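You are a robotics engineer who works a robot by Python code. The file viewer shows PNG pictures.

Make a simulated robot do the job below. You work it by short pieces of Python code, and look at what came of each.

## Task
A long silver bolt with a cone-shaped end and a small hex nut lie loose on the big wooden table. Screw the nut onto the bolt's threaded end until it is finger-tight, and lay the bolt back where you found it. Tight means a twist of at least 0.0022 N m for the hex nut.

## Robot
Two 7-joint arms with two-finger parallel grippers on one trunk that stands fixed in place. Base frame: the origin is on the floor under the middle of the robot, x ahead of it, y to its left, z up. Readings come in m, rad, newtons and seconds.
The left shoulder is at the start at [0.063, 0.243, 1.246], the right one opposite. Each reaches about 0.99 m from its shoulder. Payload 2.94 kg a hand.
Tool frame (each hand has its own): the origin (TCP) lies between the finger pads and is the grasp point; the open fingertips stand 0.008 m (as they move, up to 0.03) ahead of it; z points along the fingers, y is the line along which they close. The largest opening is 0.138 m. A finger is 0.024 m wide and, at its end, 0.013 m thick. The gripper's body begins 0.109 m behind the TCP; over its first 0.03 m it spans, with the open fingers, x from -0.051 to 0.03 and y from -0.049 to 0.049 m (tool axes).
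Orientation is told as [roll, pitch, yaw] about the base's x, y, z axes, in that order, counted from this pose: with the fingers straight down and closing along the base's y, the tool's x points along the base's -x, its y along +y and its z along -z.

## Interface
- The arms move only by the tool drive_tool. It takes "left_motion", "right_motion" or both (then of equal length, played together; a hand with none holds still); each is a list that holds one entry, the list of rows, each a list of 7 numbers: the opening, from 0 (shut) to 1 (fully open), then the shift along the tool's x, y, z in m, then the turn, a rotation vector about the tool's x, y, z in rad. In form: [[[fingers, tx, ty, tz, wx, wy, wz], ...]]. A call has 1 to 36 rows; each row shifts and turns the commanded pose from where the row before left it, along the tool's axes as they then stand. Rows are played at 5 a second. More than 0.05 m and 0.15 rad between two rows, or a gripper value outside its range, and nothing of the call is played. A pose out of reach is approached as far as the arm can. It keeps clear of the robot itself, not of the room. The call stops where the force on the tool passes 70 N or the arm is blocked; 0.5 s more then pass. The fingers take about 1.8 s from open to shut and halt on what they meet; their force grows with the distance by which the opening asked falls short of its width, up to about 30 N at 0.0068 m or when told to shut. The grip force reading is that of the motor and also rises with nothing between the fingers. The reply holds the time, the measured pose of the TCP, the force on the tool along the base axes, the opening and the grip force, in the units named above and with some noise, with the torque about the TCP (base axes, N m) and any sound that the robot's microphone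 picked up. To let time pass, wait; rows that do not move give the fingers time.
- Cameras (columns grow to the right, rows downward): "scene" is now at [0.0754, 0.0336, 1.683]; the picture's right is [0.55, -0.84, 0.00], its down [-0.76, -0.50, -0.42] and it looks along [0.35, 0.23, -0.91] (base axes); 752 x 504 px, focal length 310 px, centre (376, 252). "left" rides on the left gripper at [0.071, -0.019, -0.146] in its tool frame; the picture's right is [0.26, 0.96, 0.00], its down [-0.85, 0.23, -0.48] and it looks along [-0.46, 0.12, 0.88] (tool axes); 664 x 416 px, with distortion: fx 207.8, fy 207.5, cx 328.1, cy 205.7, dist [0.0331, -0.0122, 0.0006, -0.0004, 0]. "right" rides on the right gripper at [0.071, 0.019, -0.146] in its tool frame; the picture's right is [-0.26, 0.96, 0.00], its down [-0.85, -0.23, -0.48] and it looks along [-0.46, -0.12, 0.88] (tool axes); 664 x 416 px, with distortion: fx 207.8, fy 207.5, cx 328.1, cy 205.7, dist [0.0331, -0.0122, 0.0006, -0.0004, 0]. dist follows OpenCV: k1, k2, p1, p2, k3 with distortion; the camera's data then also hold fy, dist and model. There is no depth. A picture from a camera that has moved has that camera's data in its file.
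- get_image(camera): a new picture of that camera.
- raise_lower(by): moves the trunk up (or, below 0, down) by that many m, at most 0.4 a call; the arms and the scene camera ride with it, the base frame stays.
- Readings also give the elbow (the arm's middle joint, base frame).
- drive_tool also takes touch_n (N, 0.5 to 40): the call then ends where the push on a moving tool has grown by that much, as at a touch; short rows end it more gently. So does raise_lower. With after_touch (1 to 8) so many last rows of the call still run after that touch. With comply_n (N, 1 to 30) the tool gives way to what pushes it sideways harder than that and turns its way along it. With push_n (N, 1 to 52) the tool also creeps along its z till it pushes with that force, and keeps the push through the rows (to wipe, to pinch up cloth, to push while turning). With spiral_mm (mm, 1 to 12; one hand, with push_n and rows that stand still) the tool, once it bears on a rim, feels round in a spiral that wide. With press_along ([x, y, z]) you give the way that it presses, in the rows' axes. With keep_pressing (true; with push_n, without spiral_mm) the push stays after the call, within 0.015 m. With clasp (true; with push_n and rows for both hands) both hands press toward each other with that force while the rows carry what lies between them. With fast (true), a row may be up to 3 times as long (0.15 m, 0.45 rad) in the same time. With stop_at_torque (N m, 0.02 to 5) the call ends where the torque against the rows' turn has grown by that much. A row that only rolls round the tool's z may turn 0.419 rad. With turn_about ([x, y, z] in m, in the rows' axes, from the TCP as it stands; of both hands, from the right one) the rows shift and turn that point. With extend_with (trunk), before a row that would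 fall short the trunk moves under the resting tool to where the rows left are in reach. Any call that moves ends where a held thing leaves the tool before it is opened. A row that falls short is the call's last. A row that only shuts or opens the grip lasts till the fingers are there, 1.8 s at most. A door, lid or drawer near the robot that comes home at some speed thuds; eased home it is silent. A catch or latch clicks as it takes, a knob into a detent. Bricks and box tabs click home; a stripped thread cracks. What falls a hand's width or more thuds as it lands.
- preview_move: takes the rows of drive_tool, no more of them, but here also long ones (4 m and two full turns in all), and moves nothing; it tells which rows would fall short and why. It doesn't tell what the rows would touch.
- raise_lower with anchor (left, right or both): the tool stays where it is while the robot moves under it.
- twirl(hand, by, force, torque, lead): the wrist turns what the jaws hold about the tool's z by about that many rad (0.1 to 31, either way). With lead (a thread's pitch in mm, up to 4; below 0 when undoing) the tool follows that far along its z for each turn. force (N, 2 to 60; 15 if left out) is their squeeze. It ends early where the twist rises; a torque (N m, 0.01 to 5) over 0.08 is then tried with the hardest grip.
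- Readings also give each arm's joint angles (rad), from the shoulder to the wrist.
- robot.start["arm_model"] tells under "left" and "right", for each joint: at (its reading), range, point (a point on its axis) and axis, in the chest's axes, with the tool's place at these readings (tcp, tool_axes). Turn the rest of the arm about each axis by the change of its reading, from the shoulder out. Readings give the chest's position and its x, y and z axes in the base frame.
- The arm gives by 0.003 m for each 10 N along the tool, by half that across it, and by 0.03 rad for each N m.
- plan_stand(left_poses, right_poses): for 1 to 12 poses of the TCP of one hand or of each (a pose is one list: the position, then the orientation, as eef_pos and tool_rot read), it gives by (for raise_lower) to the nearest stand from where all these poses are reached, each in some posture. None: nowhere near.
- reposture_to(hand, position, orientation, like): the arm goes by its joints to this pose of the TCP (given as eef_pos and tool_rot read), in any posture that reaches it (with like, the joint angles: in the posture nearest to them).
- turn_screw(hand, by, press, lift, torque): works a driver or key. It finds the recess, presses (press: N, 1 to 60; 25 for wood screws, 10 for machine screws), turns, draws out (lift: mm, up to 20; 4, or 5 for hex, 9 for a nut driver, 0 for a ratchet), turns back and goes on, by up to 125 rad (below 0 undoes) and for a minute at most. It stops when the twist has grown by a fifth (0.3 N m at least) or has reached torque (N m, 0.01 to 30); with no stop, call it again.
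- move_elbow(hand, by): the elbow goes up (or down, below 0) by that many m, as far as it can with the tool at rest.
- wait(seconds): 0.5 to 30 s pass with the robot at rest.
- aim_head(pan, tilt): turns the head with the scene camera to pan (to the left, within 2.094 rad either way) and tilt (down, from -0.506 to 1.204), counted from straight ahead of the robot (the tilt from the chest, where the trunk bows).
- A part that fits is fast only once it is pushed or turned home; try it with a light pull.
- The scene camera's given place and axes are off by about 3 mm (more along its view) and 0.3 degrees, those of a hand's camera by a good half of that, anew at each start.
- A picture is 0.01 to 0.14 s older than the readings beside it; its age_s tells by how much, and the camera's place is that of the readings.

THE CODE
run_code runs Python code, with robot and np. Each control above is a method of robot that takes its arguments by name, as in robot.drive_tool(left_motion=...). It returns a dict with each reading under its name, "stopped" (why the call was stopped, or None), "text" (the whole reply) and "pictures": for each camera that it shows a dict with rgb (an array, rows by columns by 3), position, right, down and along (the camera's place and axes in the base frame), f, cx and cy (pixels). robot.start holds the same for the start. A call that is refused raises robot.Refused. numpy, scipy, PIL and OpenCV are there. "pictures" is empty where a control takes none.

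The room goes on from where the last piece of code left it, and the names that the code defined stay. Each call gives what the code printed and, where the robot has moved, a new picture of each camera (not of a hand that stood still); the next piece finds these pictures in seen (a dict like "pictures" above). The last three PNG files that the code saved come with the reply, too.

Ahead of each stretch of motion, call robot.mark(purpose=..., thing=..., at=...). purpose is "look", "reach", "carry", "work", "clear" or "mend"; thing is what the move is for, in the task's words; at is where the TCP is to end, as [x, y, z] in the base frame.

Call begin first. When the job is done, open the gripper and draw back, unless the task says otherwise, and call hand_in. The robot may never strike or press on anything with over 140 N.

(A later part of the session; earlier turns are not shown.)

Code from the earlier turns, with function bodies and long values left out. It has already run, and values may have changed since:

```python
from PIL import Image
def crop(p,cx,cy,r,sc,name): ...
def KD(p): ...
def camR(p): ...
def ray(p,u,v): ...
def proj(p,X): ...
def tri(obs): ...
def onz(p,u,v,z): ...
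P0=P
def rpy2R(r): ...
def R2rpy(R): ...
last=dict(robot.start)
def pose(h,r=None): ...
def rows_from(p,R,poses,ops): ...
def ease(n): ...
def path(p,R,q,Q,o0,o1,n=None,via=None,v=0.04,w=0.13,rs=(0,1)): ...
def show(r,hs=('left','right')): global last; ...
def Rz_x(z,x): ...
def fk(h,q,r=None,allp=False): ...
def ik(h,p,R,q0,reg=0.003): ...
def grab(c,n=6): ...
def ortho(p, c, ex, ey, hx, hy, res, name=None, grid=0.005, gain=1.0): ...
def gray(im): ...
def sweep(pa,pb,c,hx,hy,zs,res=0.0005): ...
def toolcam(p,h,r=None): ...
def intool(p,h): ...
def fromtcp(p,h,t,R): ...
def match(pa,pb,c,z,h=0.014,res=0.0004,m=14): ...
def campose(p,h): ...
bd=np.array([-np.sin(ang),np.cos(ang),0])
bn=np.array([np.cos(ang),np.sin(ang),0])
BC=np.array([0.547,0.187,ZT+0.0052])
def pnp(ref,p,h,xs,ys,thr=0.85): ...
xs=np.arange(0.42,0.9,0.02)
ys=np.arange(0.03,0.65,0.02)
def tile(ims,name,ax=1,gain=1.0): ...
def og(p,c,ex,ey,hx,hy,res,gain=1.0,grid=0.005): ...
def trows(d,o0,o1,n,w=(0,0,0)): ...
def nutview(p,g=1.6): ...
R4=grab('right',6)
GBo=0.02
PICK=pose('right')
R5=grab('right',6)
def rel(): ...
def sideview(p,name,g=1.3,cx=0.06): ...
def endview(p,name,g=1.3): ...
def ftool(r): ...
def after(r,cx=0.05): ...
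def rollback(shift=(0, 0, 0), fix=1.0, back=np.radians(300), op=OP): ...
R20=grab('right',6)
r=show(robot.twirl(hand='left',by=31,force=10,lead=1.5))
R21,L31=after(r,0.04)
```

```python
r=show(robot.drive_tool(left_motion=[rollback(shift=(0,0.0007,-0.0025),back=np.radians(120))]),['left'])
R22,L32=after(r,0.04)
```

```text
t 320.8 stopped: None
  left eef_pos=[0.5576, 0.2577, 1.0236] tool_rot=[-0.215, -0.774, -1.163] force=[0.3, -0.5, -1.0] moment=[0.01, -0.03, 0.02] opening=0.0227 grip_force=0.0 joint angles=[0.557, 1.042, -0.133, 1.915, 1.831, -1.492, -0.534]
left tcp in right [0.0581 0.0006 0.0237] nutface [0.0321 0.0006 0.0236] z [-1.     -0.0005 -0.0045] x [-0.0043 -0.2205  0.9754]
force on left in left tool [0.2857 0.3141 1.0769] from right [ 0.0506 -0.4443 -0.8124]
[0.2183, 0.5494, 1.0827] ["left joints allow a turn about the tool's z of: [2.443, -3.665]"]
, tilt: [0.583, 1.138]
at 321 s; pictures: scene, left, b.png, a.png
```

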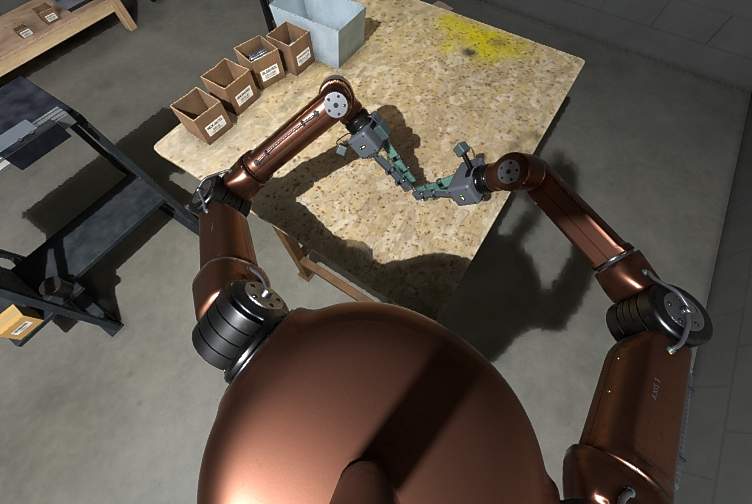

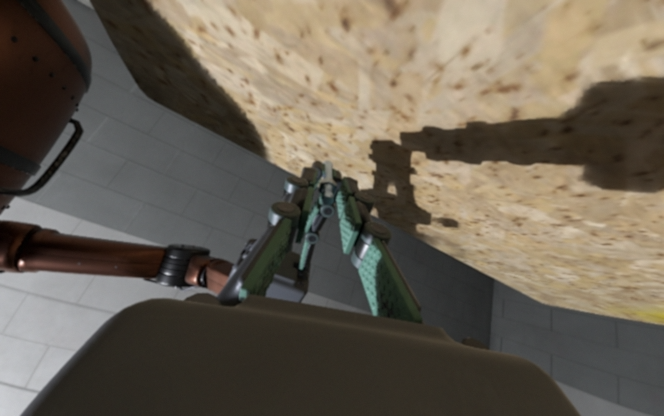

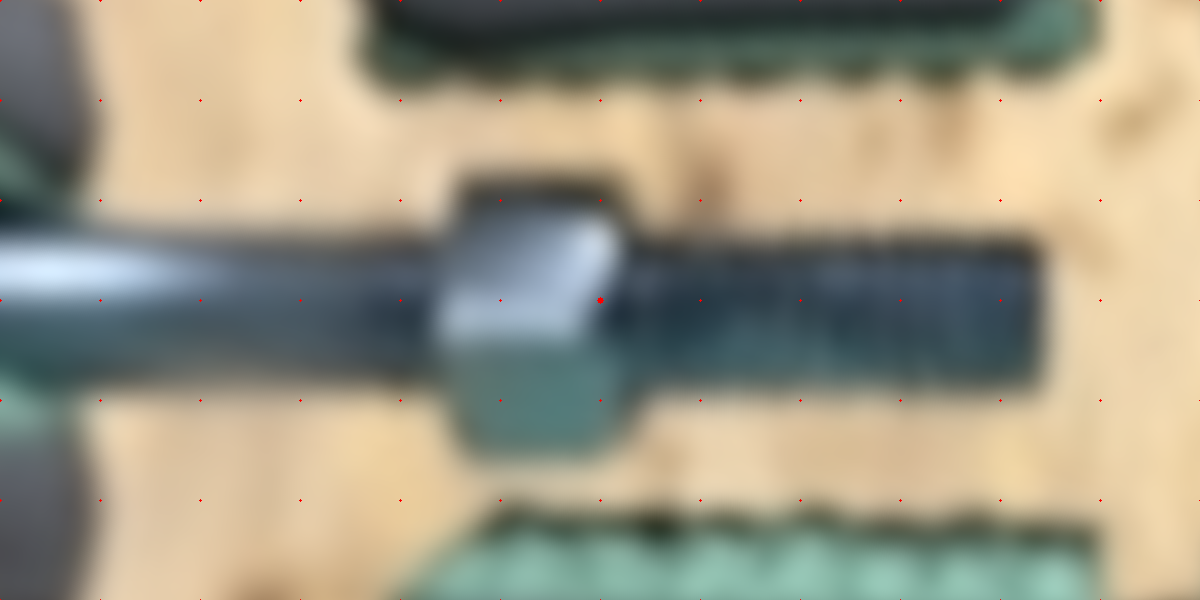

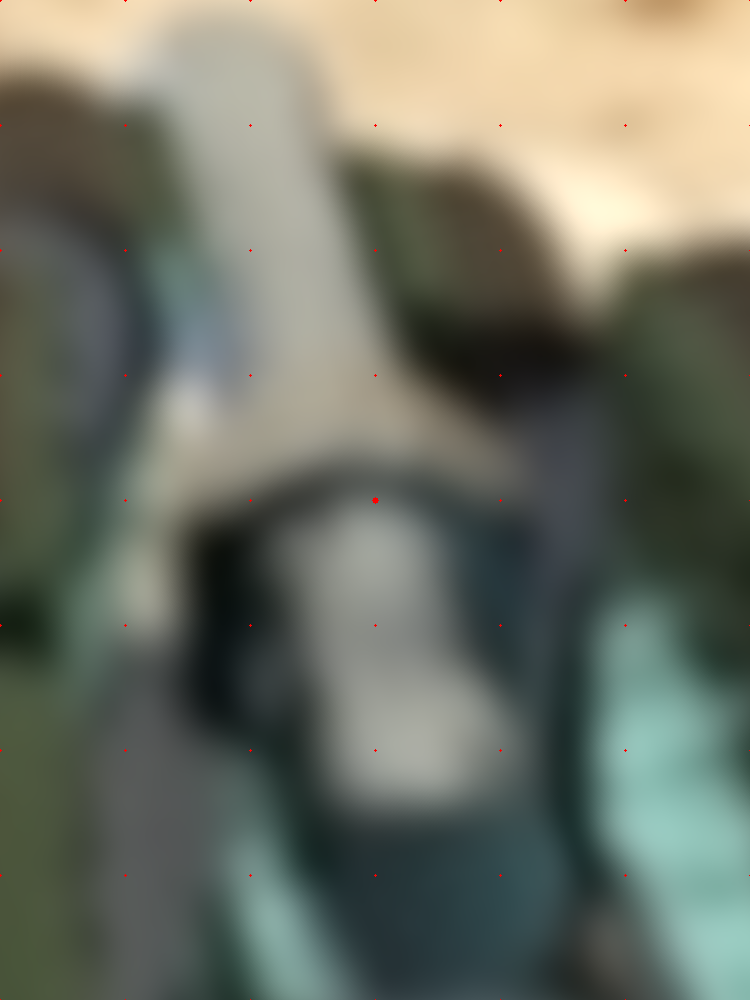

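```python
r=show(robot.twirl(hand='left',by=17.8,force=10,lead=1.5));print(r['text'])
R23,L33=after(r,0.04)
```

```text
t 379.3 stopped: None
  left eef_pos=[0.5571, 0.2492, 1.0227] tool_rot=[-0.765, -0.258, -0.14] force=[0.5, 0.2, 0.1] moment=[0.0, 0.0, 0.0] opening=0.0227 grip_force=0.1 joint angles=[0.576, 1.093, -0.201, 1.93, 1.857, -1.412, 0.471]
  right eef_pos=[0.563, 0.1998, 0.9998] tool_rot=[0.008, 0.778, -1.465] force=[-0.1, 0.4, -0.2] moment=[0.02, 0.02, 0.01] opening=0.0088 grip_force=21.2 joint angles=[1.361, 0.461, -1.196, 1.264, -1.239, 0.93, -0.819]
clock: 379.3
left_eef_pos: [0.5571, 0.2492, 1.0227]
left_tool_rot: [-0.765, -0.258, -0.14]
left_force: [0.5, 0.2, 0.1]
left_mean force: [0.87, -0.37, 0.49]
left_moment: [0.0, 0.0, 0.0]
left_opening: 0.0227
left_grip_force: 0.1
left_joint angles: [0.576, 1.093, -0.201, 1.93, 1.857, -1.412, 0.471]
left_elbow: [0.218, 0.561, 1.0986]
right_eef_pos: [0.563, 0.1998, 0.9998]
right_tool_rot: [0.008, 0.778, -1.465]
right_force: [-0.1, 0.4, -0.2]
right_mean force: [-0.66, 0.38, -0.86]
right_moment: [0.02, 0.02, 0.01]
right_opening: 0.0088
right_grip_force: 21.2
right_joint angles: [1.361, 0.461, -1.196, 1.264, -1.239, 0.93, -0.819]
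right_elbow: [0.4277, -0.2924, 1.1666]
trunk travel left (down, up): [-0.398, 0.336]
chest position: [0.0208, 0.0008, 1.2271]
chest axes: [[0.9983, 0.0, -0.0576], [0.0, 1.0, -0.0003], [0.0576, 0.0003, 0.9983]]
head pan, tilt: [0.583, 1.138]
fingers rolled: 17.802
strokes: 11
left tcp in right [ 0.0515 -0.0008  0.0186] nutface [ 0.0255 -0.0005  0.0184] z [-0.9999  0.0101 -0.006 ] x [-0.0115 -0.9406  0.3394]
force on left in left tool [-1.0079 -0.3435 -0.0041] from right [-0.9026 -0.656  -0.273 ]
[0.218, 0.561, 1.0986] []
, tilt: [0.583, 1.138]
fingers rolled: 17.802
strokes: 11
at 379 s; pictures: scene, left, b.png, a.png
```

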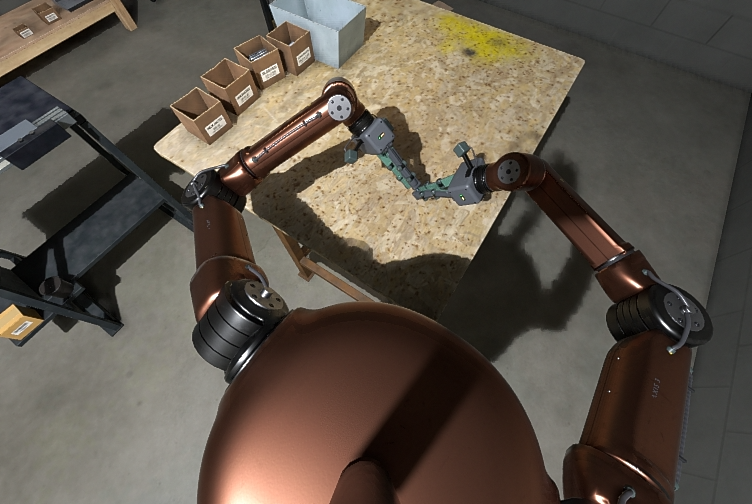

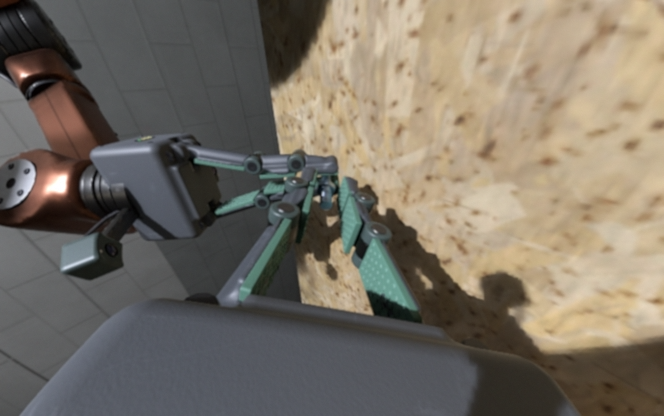

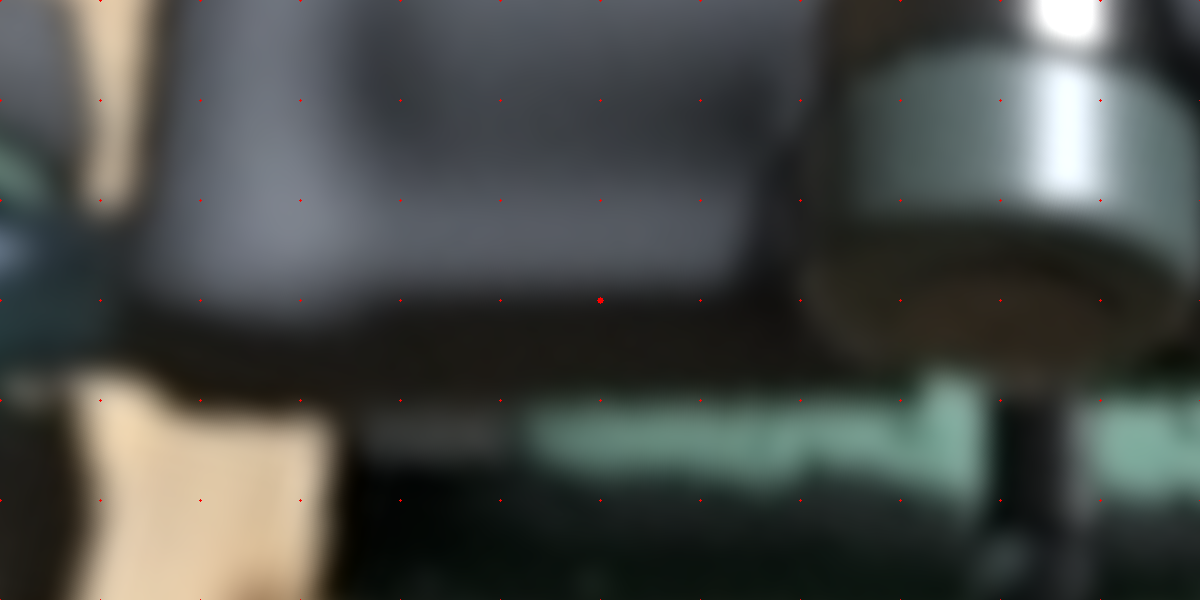

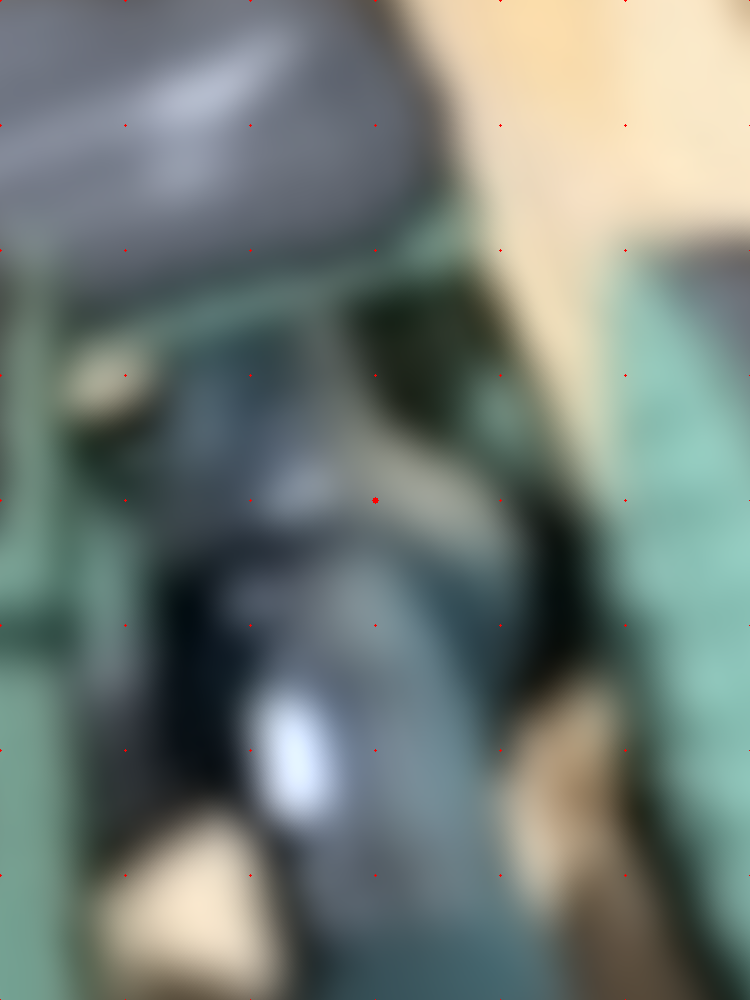

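```python
A=[og(intool(p,'right'),[0.015,0,0.020],[1,0,0],[0,1,0],0.055,0.02,0.0001,1.6) for p in (R22,R23)]
tile(A,'a.png',0)
A=[og(intool(p,'left'),[0.0,0,0.020],[0,1,0],[-1,0,0],0.02,0.03,0.00007,1.5) for p in (L31,L33)]
tile(A,'b.png',1)
S2=grab('scene',6);crop(S2,420,185,35,13,'c.png')
```

```text
at 379 s; pictures: a.png, b.png, c.png
```

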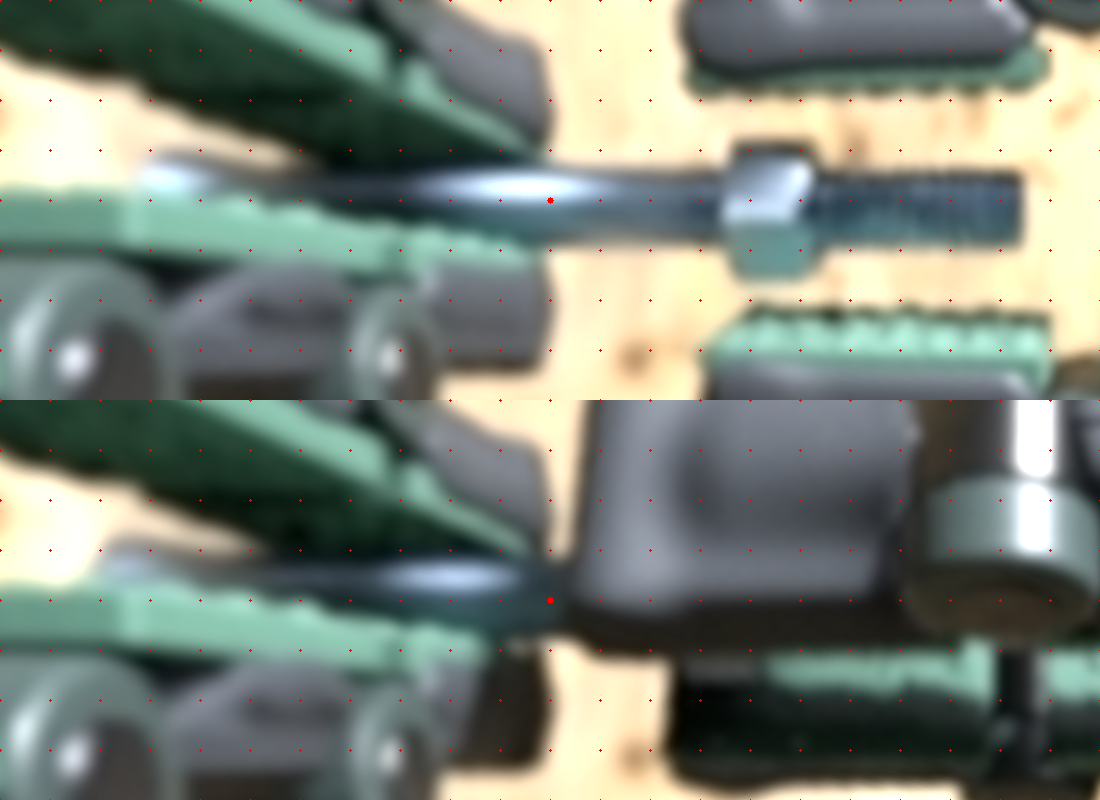

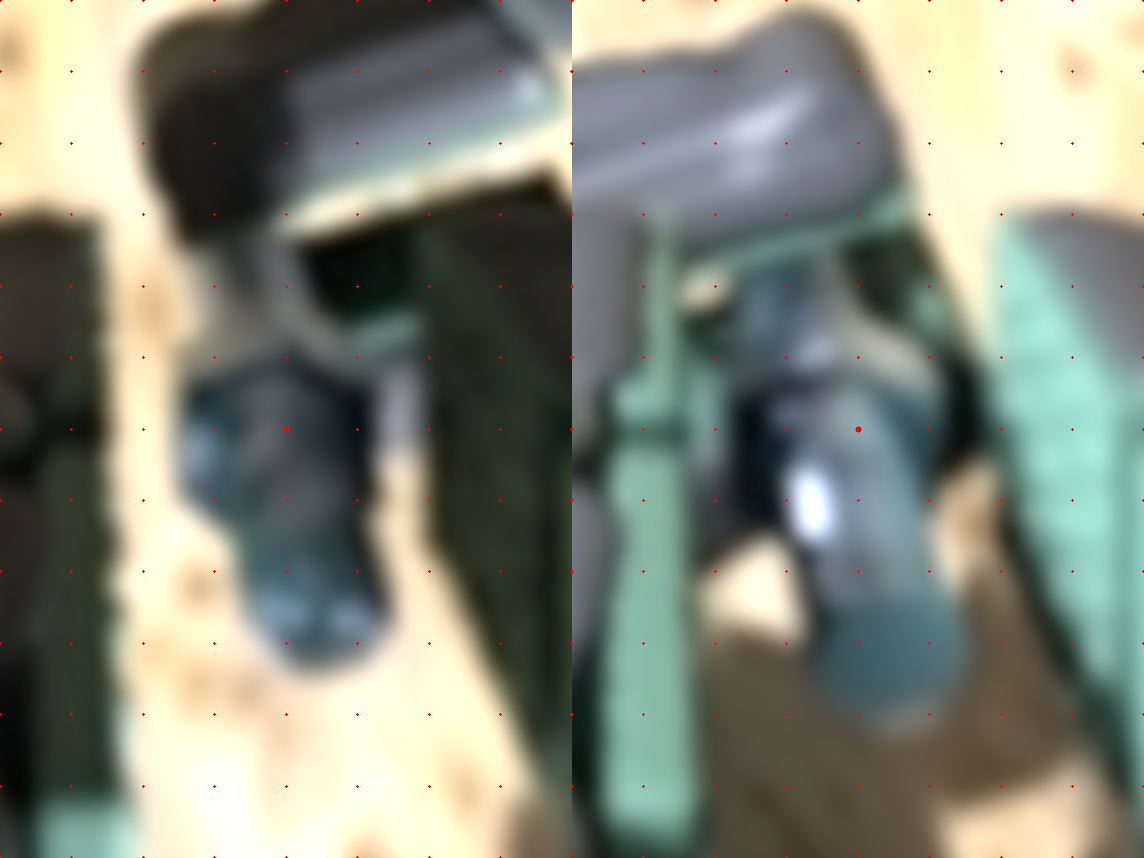

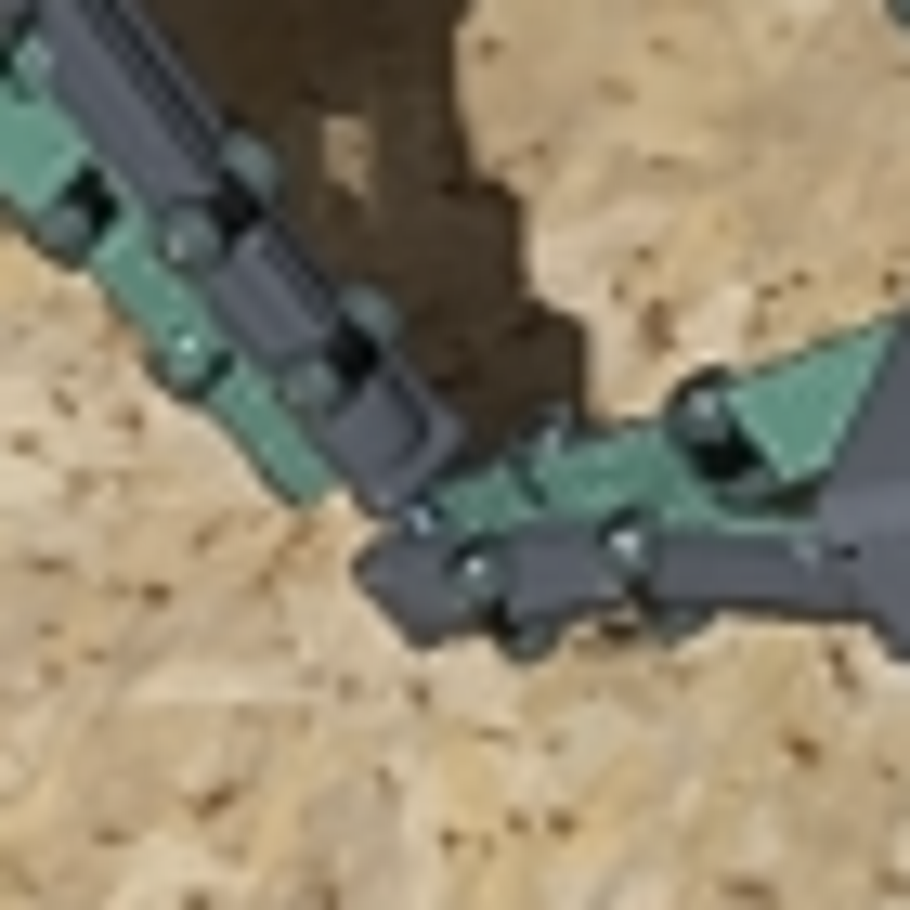

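```python
def twist(r):
    pl,Rl=pose('left');pr,Rr=pose('right');z=Rl[:,2]
    c=pl+z*0.02
    ml=np.array(r['left_moment'])@z
    mr=(np.array(r['right_moment'])+np.cross(pr-c,r.get('right_mean force',r['right_force'])))@z
    print('twist on left',round(ml,3),'on right',round(mr,3),r.get('heard'))
robot.mark(purpose='work',thing='hex nut',at=[float(x) for x in pose('left')[0]])
g=0.086
rows=[[0.135,0,0,0,0,0,0],[0.11,0,0,0,0,0,0],[g,0,0,0,0,0,0]]+[[g,0,0,0,0,0,0.03]]*10
r=show(robot.drive_tool(left_motion=[rows],stop_at_torque=0.04));twist(r)
R24,L34=after(r,0.04)
```

```text
t 380.6 stopped: stopped in row 4 (left hand): the torque grew by the amount asked; the commanded pose is now the measured one
  left eef_pos=[0.5582, 0.2465, 1.0232] tool_rot=[-0.765, -0.26, -0.14] force=[0.6, -0.6, 1.7] moment=[-0.05, 0.03, -0.05] opening=0.0144 grip_force=8.0 joint angles=[0.572, 1.091, -0.201, 1.936, 1.855, -1.408, 0.471]
  right eef_pos=[0.5633, 0.2002, 0.9977] tool_rot=[0.01, 0.778, -1.465] force=[-0.2, 0.9, -1.8] moment=[-0.06, -0.05, -0.01] opening=0.0088 grip_force=21.3 joint angles=[1.363, 0.461, -1.197, 1.264, -1.241, 0.93, -0.817]
twist on left 0.009 on right 0.04 None
left tcp in right [ 0.0511 -0.0003  0.0145] nutface [ 0.0251 -0.      0.0144] z [-0.9999  0.0114 -0.0064] x [-0.0129 -0.9408  0.3388]
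force on left in left tool [-1.0921 -1.3853 -0.7059] from right [-0.7755 -1.7698 -0.597 ]
[0.2202, 0.558, 1.098] ["left joints allow a turn about the tool's z of: [3.491, -2.618]"]
, tilt: [0.583, 1.138]
stopped in row 4 (left hand): the torque grew by the amount asked; the commanded pose is now the measured one
at 381 s; pictures: scene, left, b.png, a.png
```

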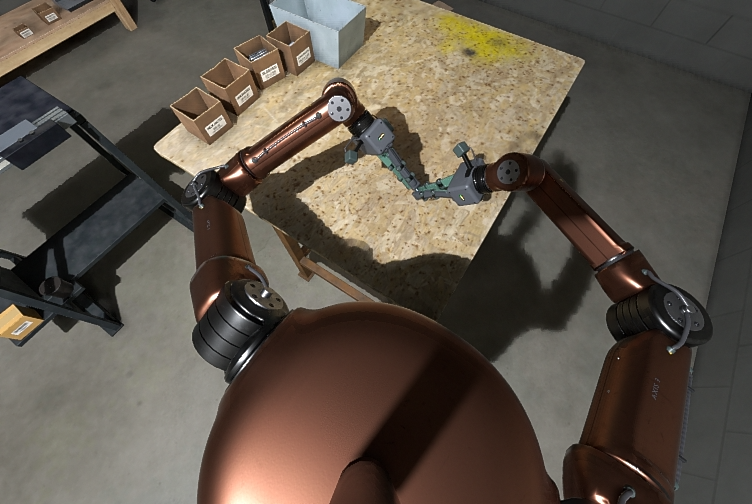

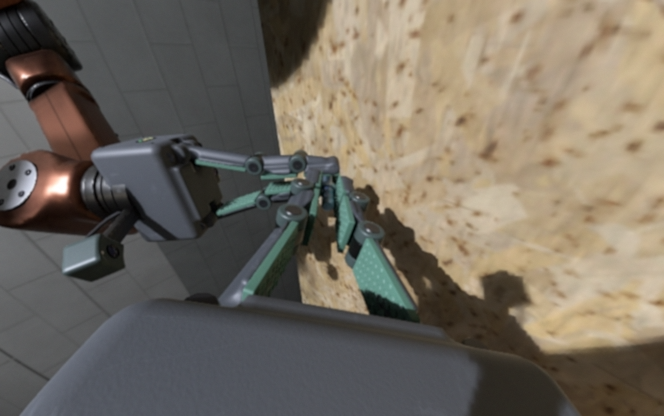

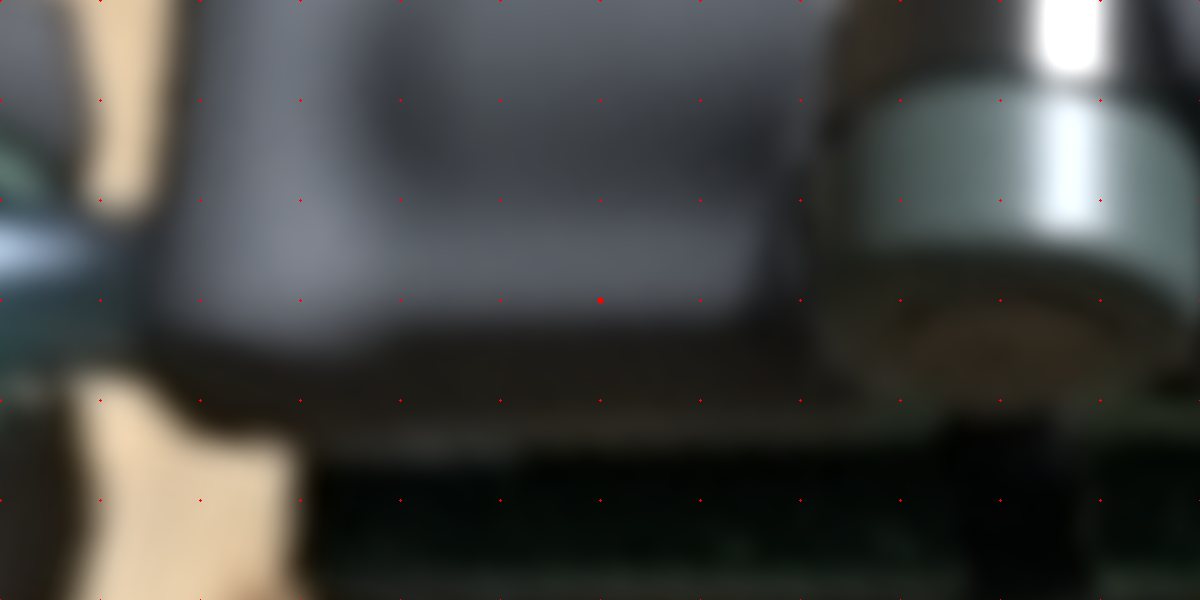

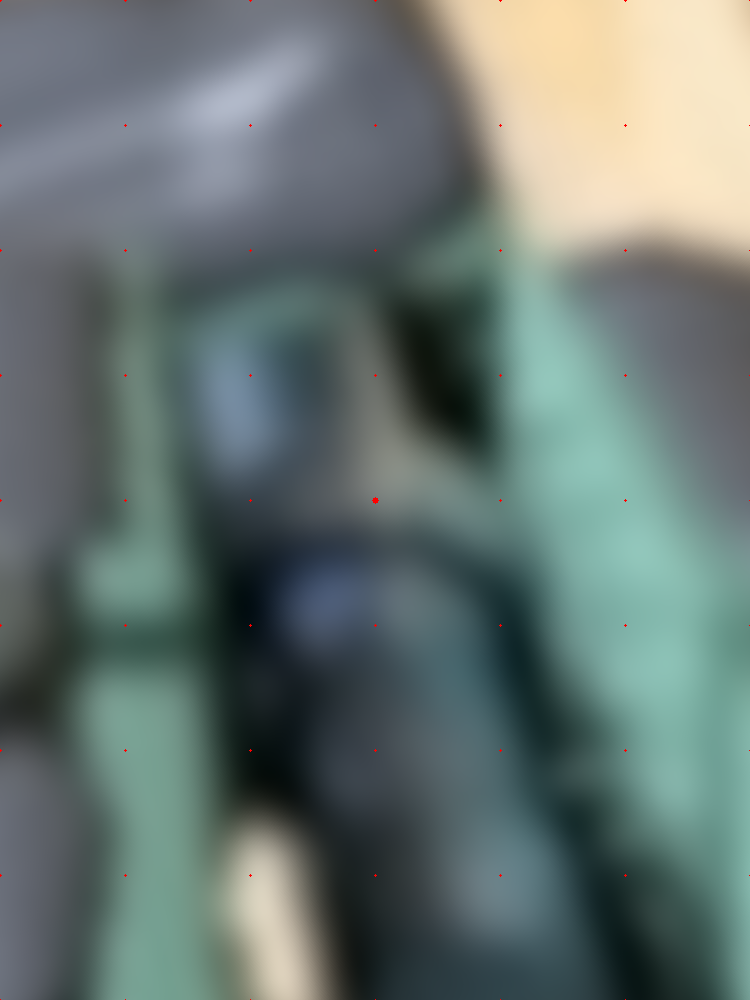

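```python
rows=[[g,0,0,0,0,0,0.025]]*8
r=show(robot.drive_tool(left_motion=[rows],stop_at_torque=0.08));twist(r)
R25,L35=after(r,0.04)
```

```text
t 383.8 stopped: None
  left eef_pos=[0.5584, 0.2467, 1.0235] tool_rot=[-0.721, -0.396, -0.293] force=[0.0, 0.6, 0.0] moment=[0.03, 0.0, 0.05] opening=0.0144 grip_force=8.0 joint angles=[0.569, 1.077, -0.185, 1.934, 1.845, -1.424, 0.278]
  right eef_pos=[0.5635, 0.2006, 0.9978] tool_rot=[0.01, 0.78, -1.465] force=[-0.3, -0.2, 0.1] moment=[0.04, -0.05, -0.06] opening=0.0088 grip_force=21.1 joint angles=[1.361, 0.461, -1.197, 1.264, -1.241, 0.929, -0.817]
twist on left -0.032 on right 0.085 None
left tcp in right [ 0.051  -0.0003  0.0143] nutface [ 0.0251 -0.0001  0.014 ] z [-0.9998  0.0108 -0.0142] x [-0.0166 -0.8554  0.5176]
force on left in left tool [ 0.1599  0.3874 -0.4294] from right [-0.1731  0.3282 -0.0478]
[0.2171, 0.5564, 1.0909] ["left joints allow a turn about the tool's z of: [3.316, -2.793]"]
, tilt: [0.583, 1.138]
at 384 s; pictures: scene, left, b.png, a.png
```

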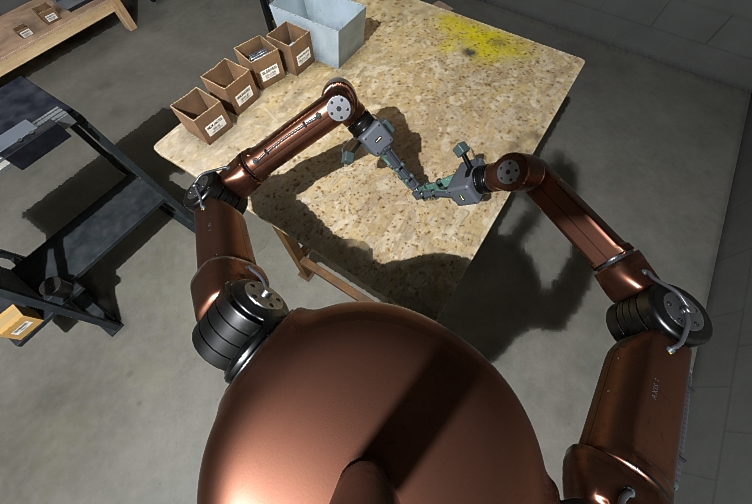

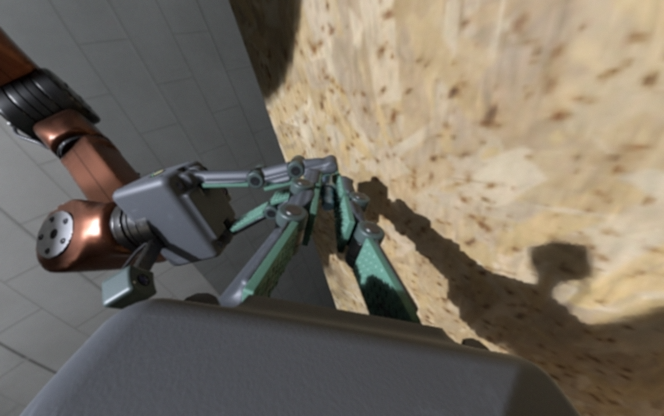

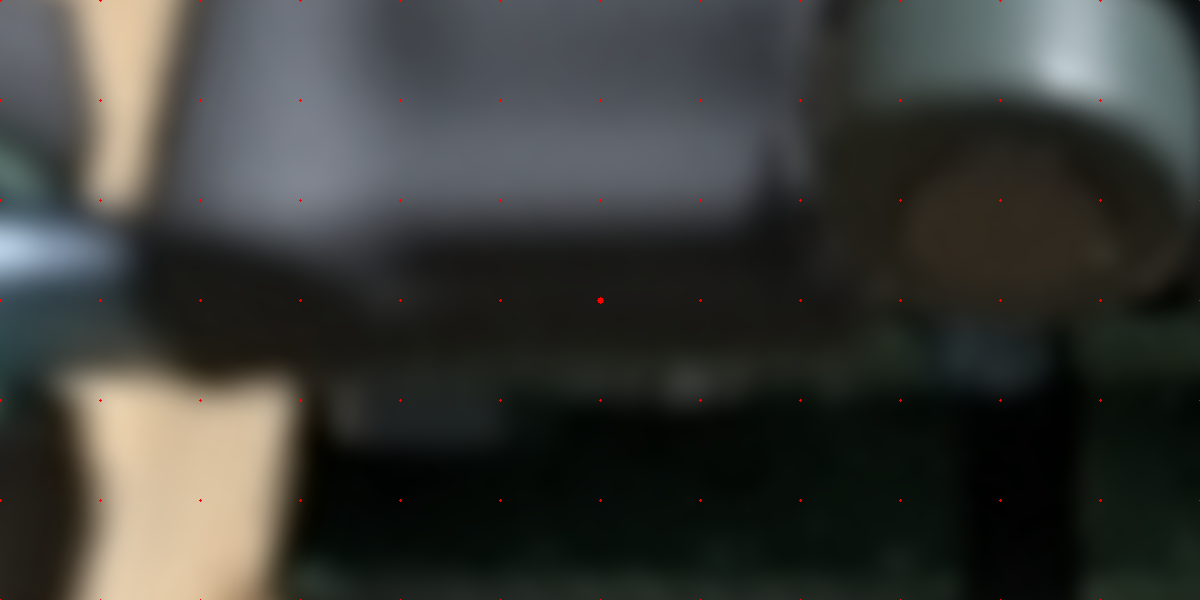

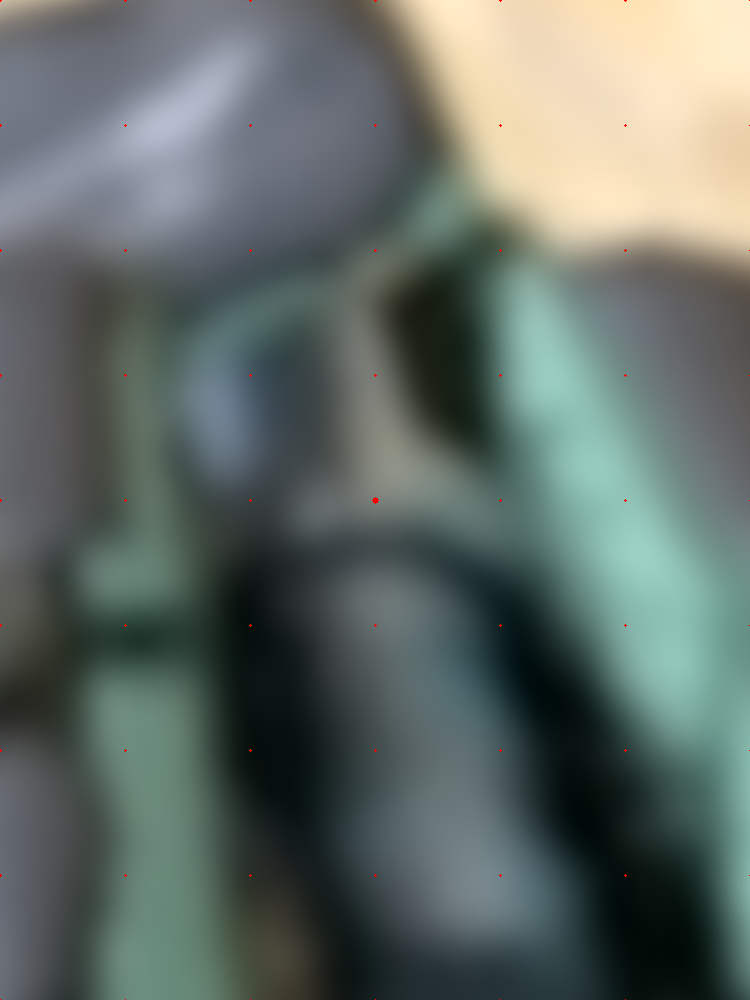

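```python
for i in range(3):
    r=robot.wait(seconds=0.5);last={**last,**r};twist(r)
```

```text
twist on left -0.092 on right 0.059 None
twist on left -0.064 on right 0.089 None
twist on left -0.037 on right 0.077 None
at 385 s; pictures: scene
```

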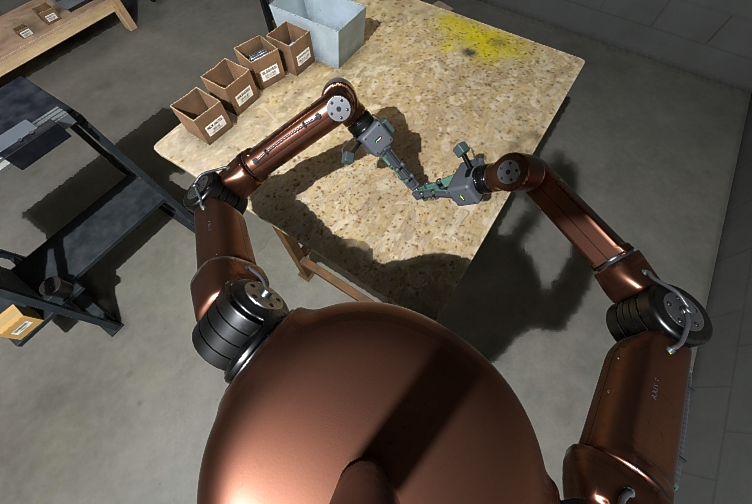

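```python
pl,Rl=pose('left');pr,Rr=pose('right')
lr=[[0.19,0,0,0,0,0,0]]+trows([0,0,-0.2],0.19,0.45,11)
hov=PICK[0]+np.array([-0.0004,0,0.007])
rr=path(pr,Rr,hov,PICK[1],GBo,GBo,via=[hov+[0,0,0.04]],n=13,rs=(0,0.9))
pv=robot.preview_move(left_motion=[lr])['text'];pv2=robot.preview_move(right_motion=[rr])['text'];print(pv,pv2)
assert 'every row' in pv and 'every row' in pv2
robot.mark(purpose='clear',thing='hex nut',at=[float(x) for x in pl-Rl[:,2]*0.2])
r=show(robot.drive_tool(left_motion=[lr]))
assert r['stopped'] is None and r['right_opening']>0.007
R26=grab('right',4)
robot.mark(purpose='carry',thing='bolt',at=[float(x) for x in PICK[0]])
r=show(robot.drive_tool(right_motion=[rr]),['right'])
R27=grab('right',6);q=pnp(P0['left'],R27,'right',xs,ys,0.9)
tile([og(intool(p,'right'),[0.015,0,z],[1,0,0],[0,1,0],0.055,0.016,0.0001,1.4) for p,z in ((R5,0.0205),(R26,0.0142),(R27,0.0142))],'a.png',0)
```

```text
every row is in reach every row is in reach
t 388.7 stopped: None
  left eef_pos=[0.5376, 0.3911, 1.1634] tool_rot=[-0.713, -0.395, -0.295] force=[0.5, 0.5, -0.6] moment=[0.0, -0.01, 0.0] opening=0.0625 grip_force=0.1 joint angles=[0.651, 1.306, 0.044, 1.665, 2.136, -1.733, 0.161]
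  right eef_pos=[0.5634, 0.2007, 0.9977] tool_rot=[0.008, 0.781, -1.463] force=[1.3, 0.1, -0.9] moment=[0.01, 0.0, -0.01] opening=0.0088 grip_force=20.7 joint angles=[1.361, 0.459, -1.197, 1.262, -1.239, 0.93, -0.82]
t 391.8 stopped: None
  right eef_pos=[0.5512, 0.1725, 0.9457] tool_rot=[-0.007, -0.023, -1.475] force=[-0.5, 0.3, -0.5] moment=[-0.01, 0.0, 0.0] opening=0.0088 grip_force=20.5 joint angles=[1.73, 0.15, -1.525, 0.927, -1.374, 1.412, -0.574]
58 rms 0.103 d [-2.2 -2.6  1.8 -2.5  1.8  2.8] tcp [0.5512 0.1687 0.9476] given [0.5534 0.1717 0.9456]
at 392 s; pictures: scene, right, left, a.png
```

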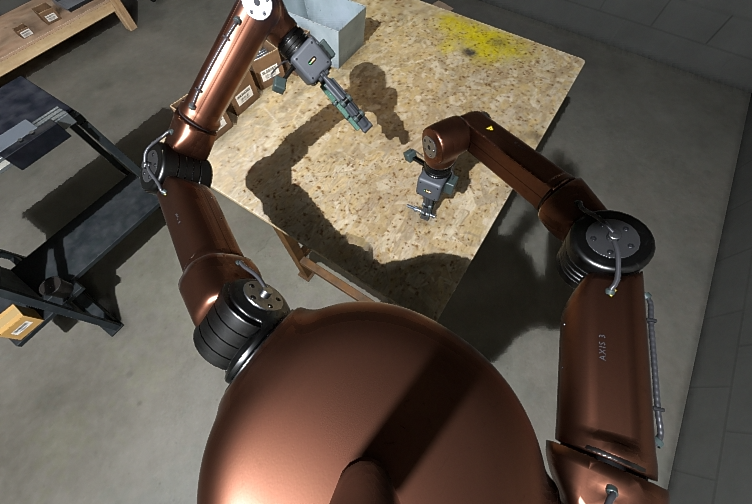

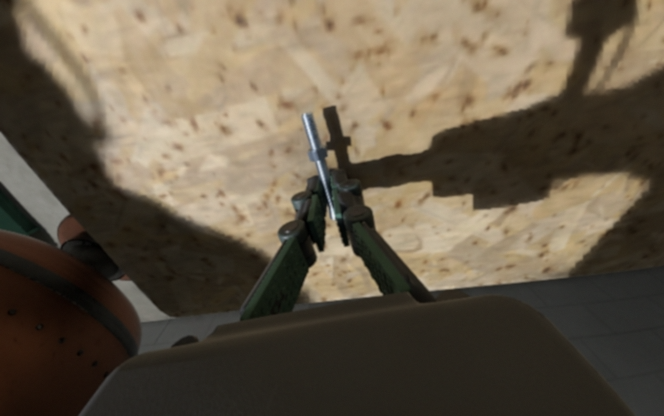

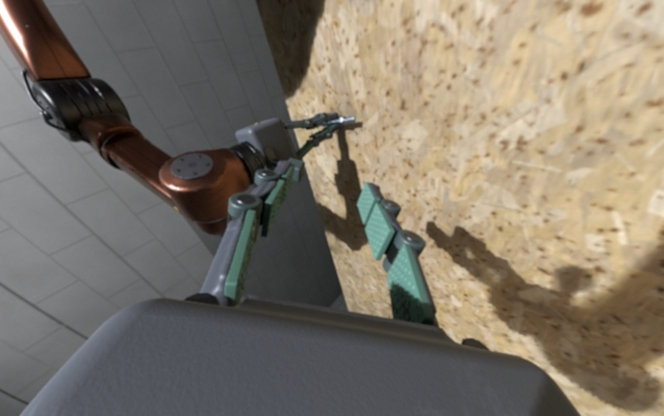

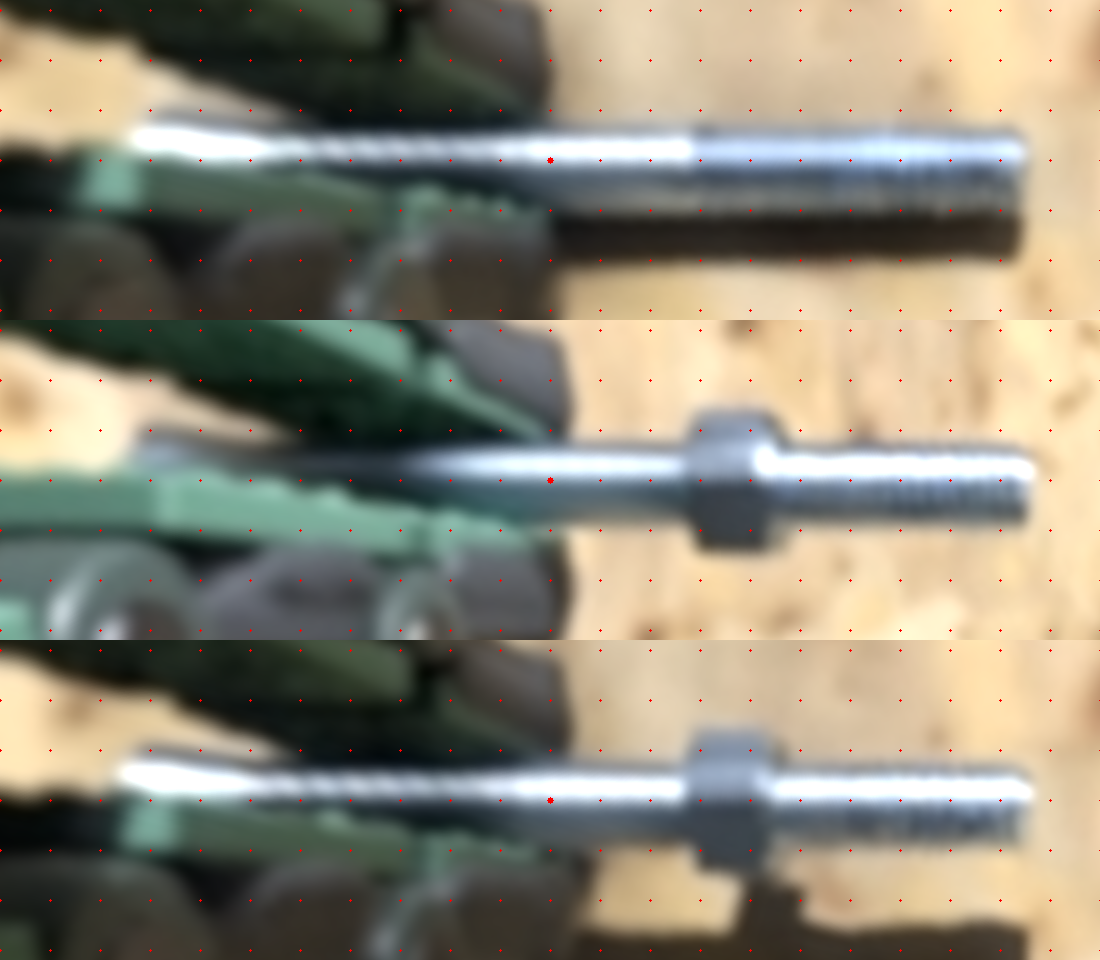

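```python
rows=[[GBo,0,-0.0004,0.003,0,0,0],[GBo,0,-0.0003,0.002,0,0,0],[GBo,0,0,0.0012,0,0,0]]+[[GBo,0,0,0.0007,0,0,0]]*10
r=show(robot.drive_tool(right_motion=[rows],touch_n=3),['right'])
assert r['right_eef_pos'][2]<0.9405
rows=[[0.045,0,0,0,0,0,0],[0.07,0,0,-0.0002,0,0,0],[0.07,0,0,0,0,0,0],[0.095,0,0,-0.0005,0,0,0],[0.095,0,0,0,0,0,0],[0.125,0,0,-0.0005,0,0,0],[0.16,0,0,-0.0005,0,0,0],[0.2,0,0,-0.0005,0,0,0]]
r=show(robot.drive_tool(right_motion=[rows]),['right']);print(r.get('heard'))
R28=grab('right',6);q=pnp(P0['left'],R28,'right',xs,ys,0.9)
q4=pnp(P0['left'],R4,'right',xs,ys,0.9)
tile([og(p,BC+[0,0,dz],bd,bn,0.06,0.02,0.0001,1.3) for p,dz in ((q4,0),(q,0.002))],'a.png',0)
```

```text
t 394.3 stopped: stopped in row 10 (right hand): the force on the tool changed by as much as was asked; the commanded pose now lies on the row's line, as far along as the tool got
  right eef_pos=[0.5501, 0.1717, 0.9389] tool_rot=[-0.007, -0.023, -1.475] force=[-0.3, 0.4, -0.4] moment=[-0.01, -0.02, -0.02] opening=0.0088 grip_force=20.7 joint angles=[1.719, 0.15, -1.531, 0.932, -1.381, 1.401, -0.572]
t 396.3 stopped: None
  right eef_pos=[0.5501, 0.1715, 0.9404] tool_rot=[-0.009, -0.023, -1.473] force=[-0.2, -0.9, 1.4] moment=[0.01, -0.02, 0.0] opening=0.0278 grip_force=0.1 joint angles=[1.721, 0.15, -1.529, 0.929, -1.379, 1.407, -0.574]
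None
36 rms 0.089 d [-0.3 -3.3  3.4  1.   0.3  2.8] tcp [0.5506 0.1674 0.9415] given [0.5507 0.1706 0.9381]
57 rms 0.091 d [-1.1 -2.1  1.6 -3.2  0.8  3.7] tcp [0.5502 0.1687 0.941 ] given [0.5511 0.1713 0.9391]
at 396 s; pictures: scene, right, a.png
```

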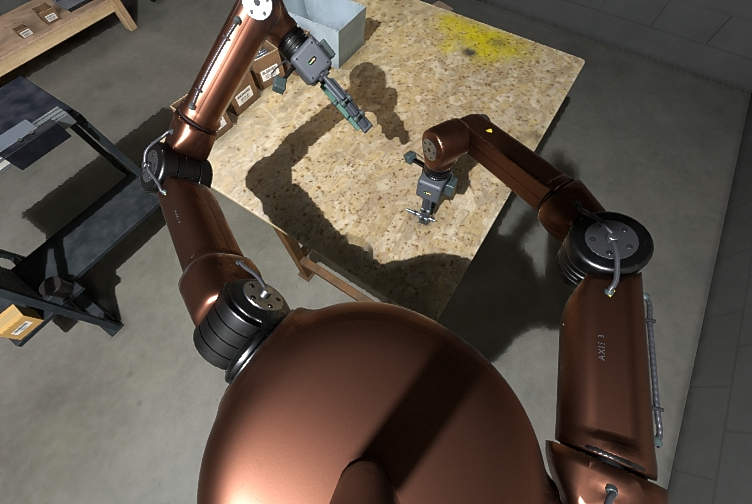

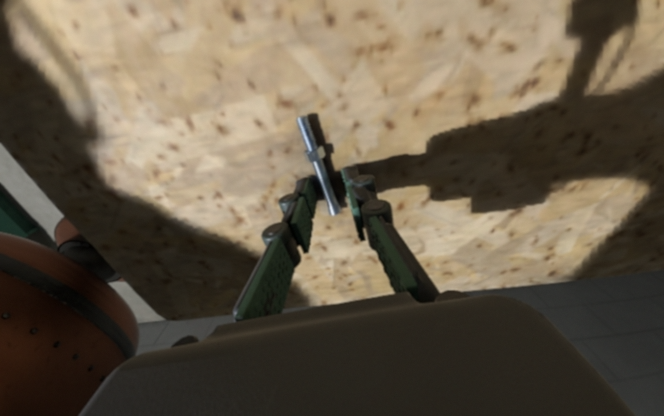

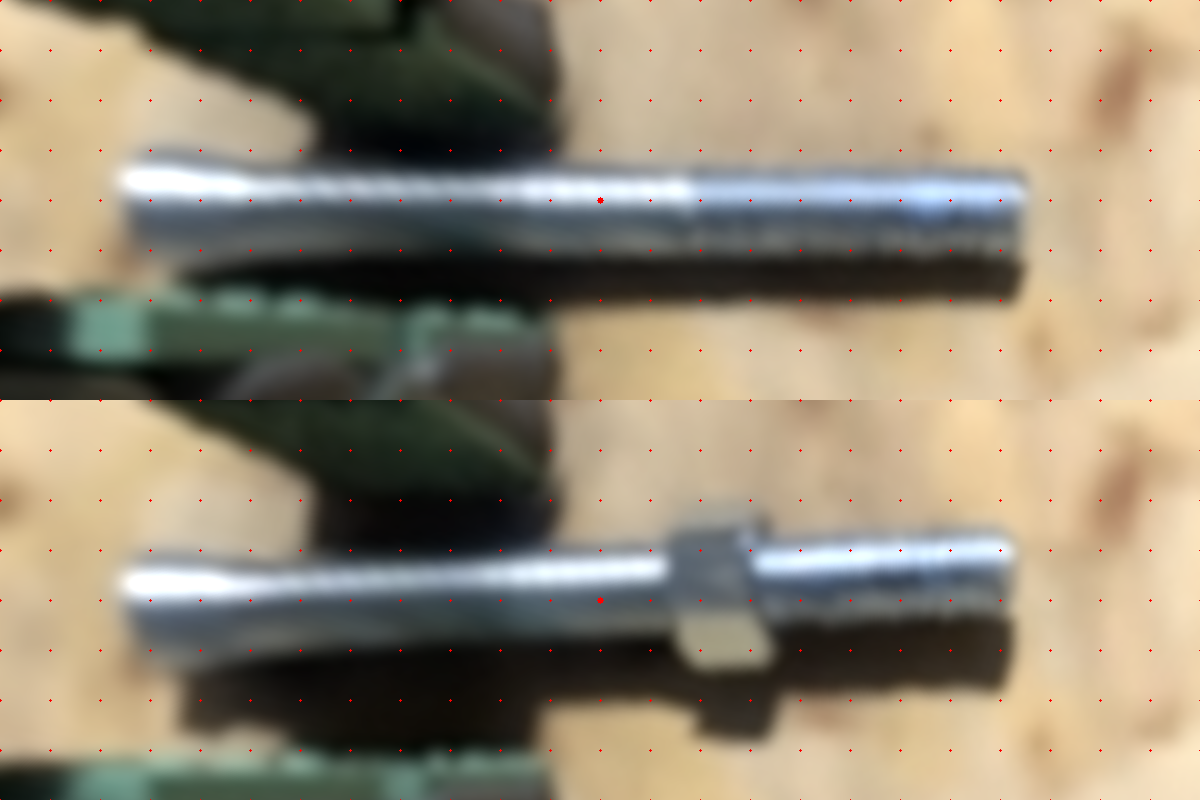

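```python
pr,Rr=pose('right');end=np.array([0.54,0.10,1.12])
robot.mark(purpose='clear',thing='bolt',at=[float(x) for x in end])
r=show(robot.drive_tool(right_motion=[path(pr,Rr,end,Rr,0.2,0.5,via=[pr+[0,0,0.12]],n=11)]))
R29=grab('right',6);S3=grab('scene',6)
ortho(R29,BC+[0,0,0.002],bd,bn,0.06,0.025,0.0001,'a.png',gain=1.2)
A=[np.array(Image.fromarray(np.asarray(p['rgb']).astype(np.uint8)).crop((390,180,460,250)).resize((560,560),Image.BICUBIC)) for p in (P0['scene'],S3)]
tile(A,'b.png')
```

```text
t 398.9 stopped: None
  left eef_pos=[0.5377, 0.3911, 1.1634] tool_rot=[-0.712, -0.392, -0.297] force=[0.1, 0.4, -0.1] moment=[0.02, -0.02, -0.02] opening=0.0625 grip_force=0.0 joint angles=[0.651, 1.304, 0.044, 1.665, 2.136, -1.733, 0.161]
  right eef_pos=[0.5423, 0.0993, 1.1199] tool_rot=[-0.005, -0.023, -1.475] force=[-0.3, -0.2, 0.3] moment=[-0.01, -0.02, -0.03] opening=0.0693 grip_force=0.1 joint angles=[1.899, 0.436, -1.398, 1.168, -1.265, 1.618, -0.546]
at 399 s; pictures: scene, right, a.png, b.png
```

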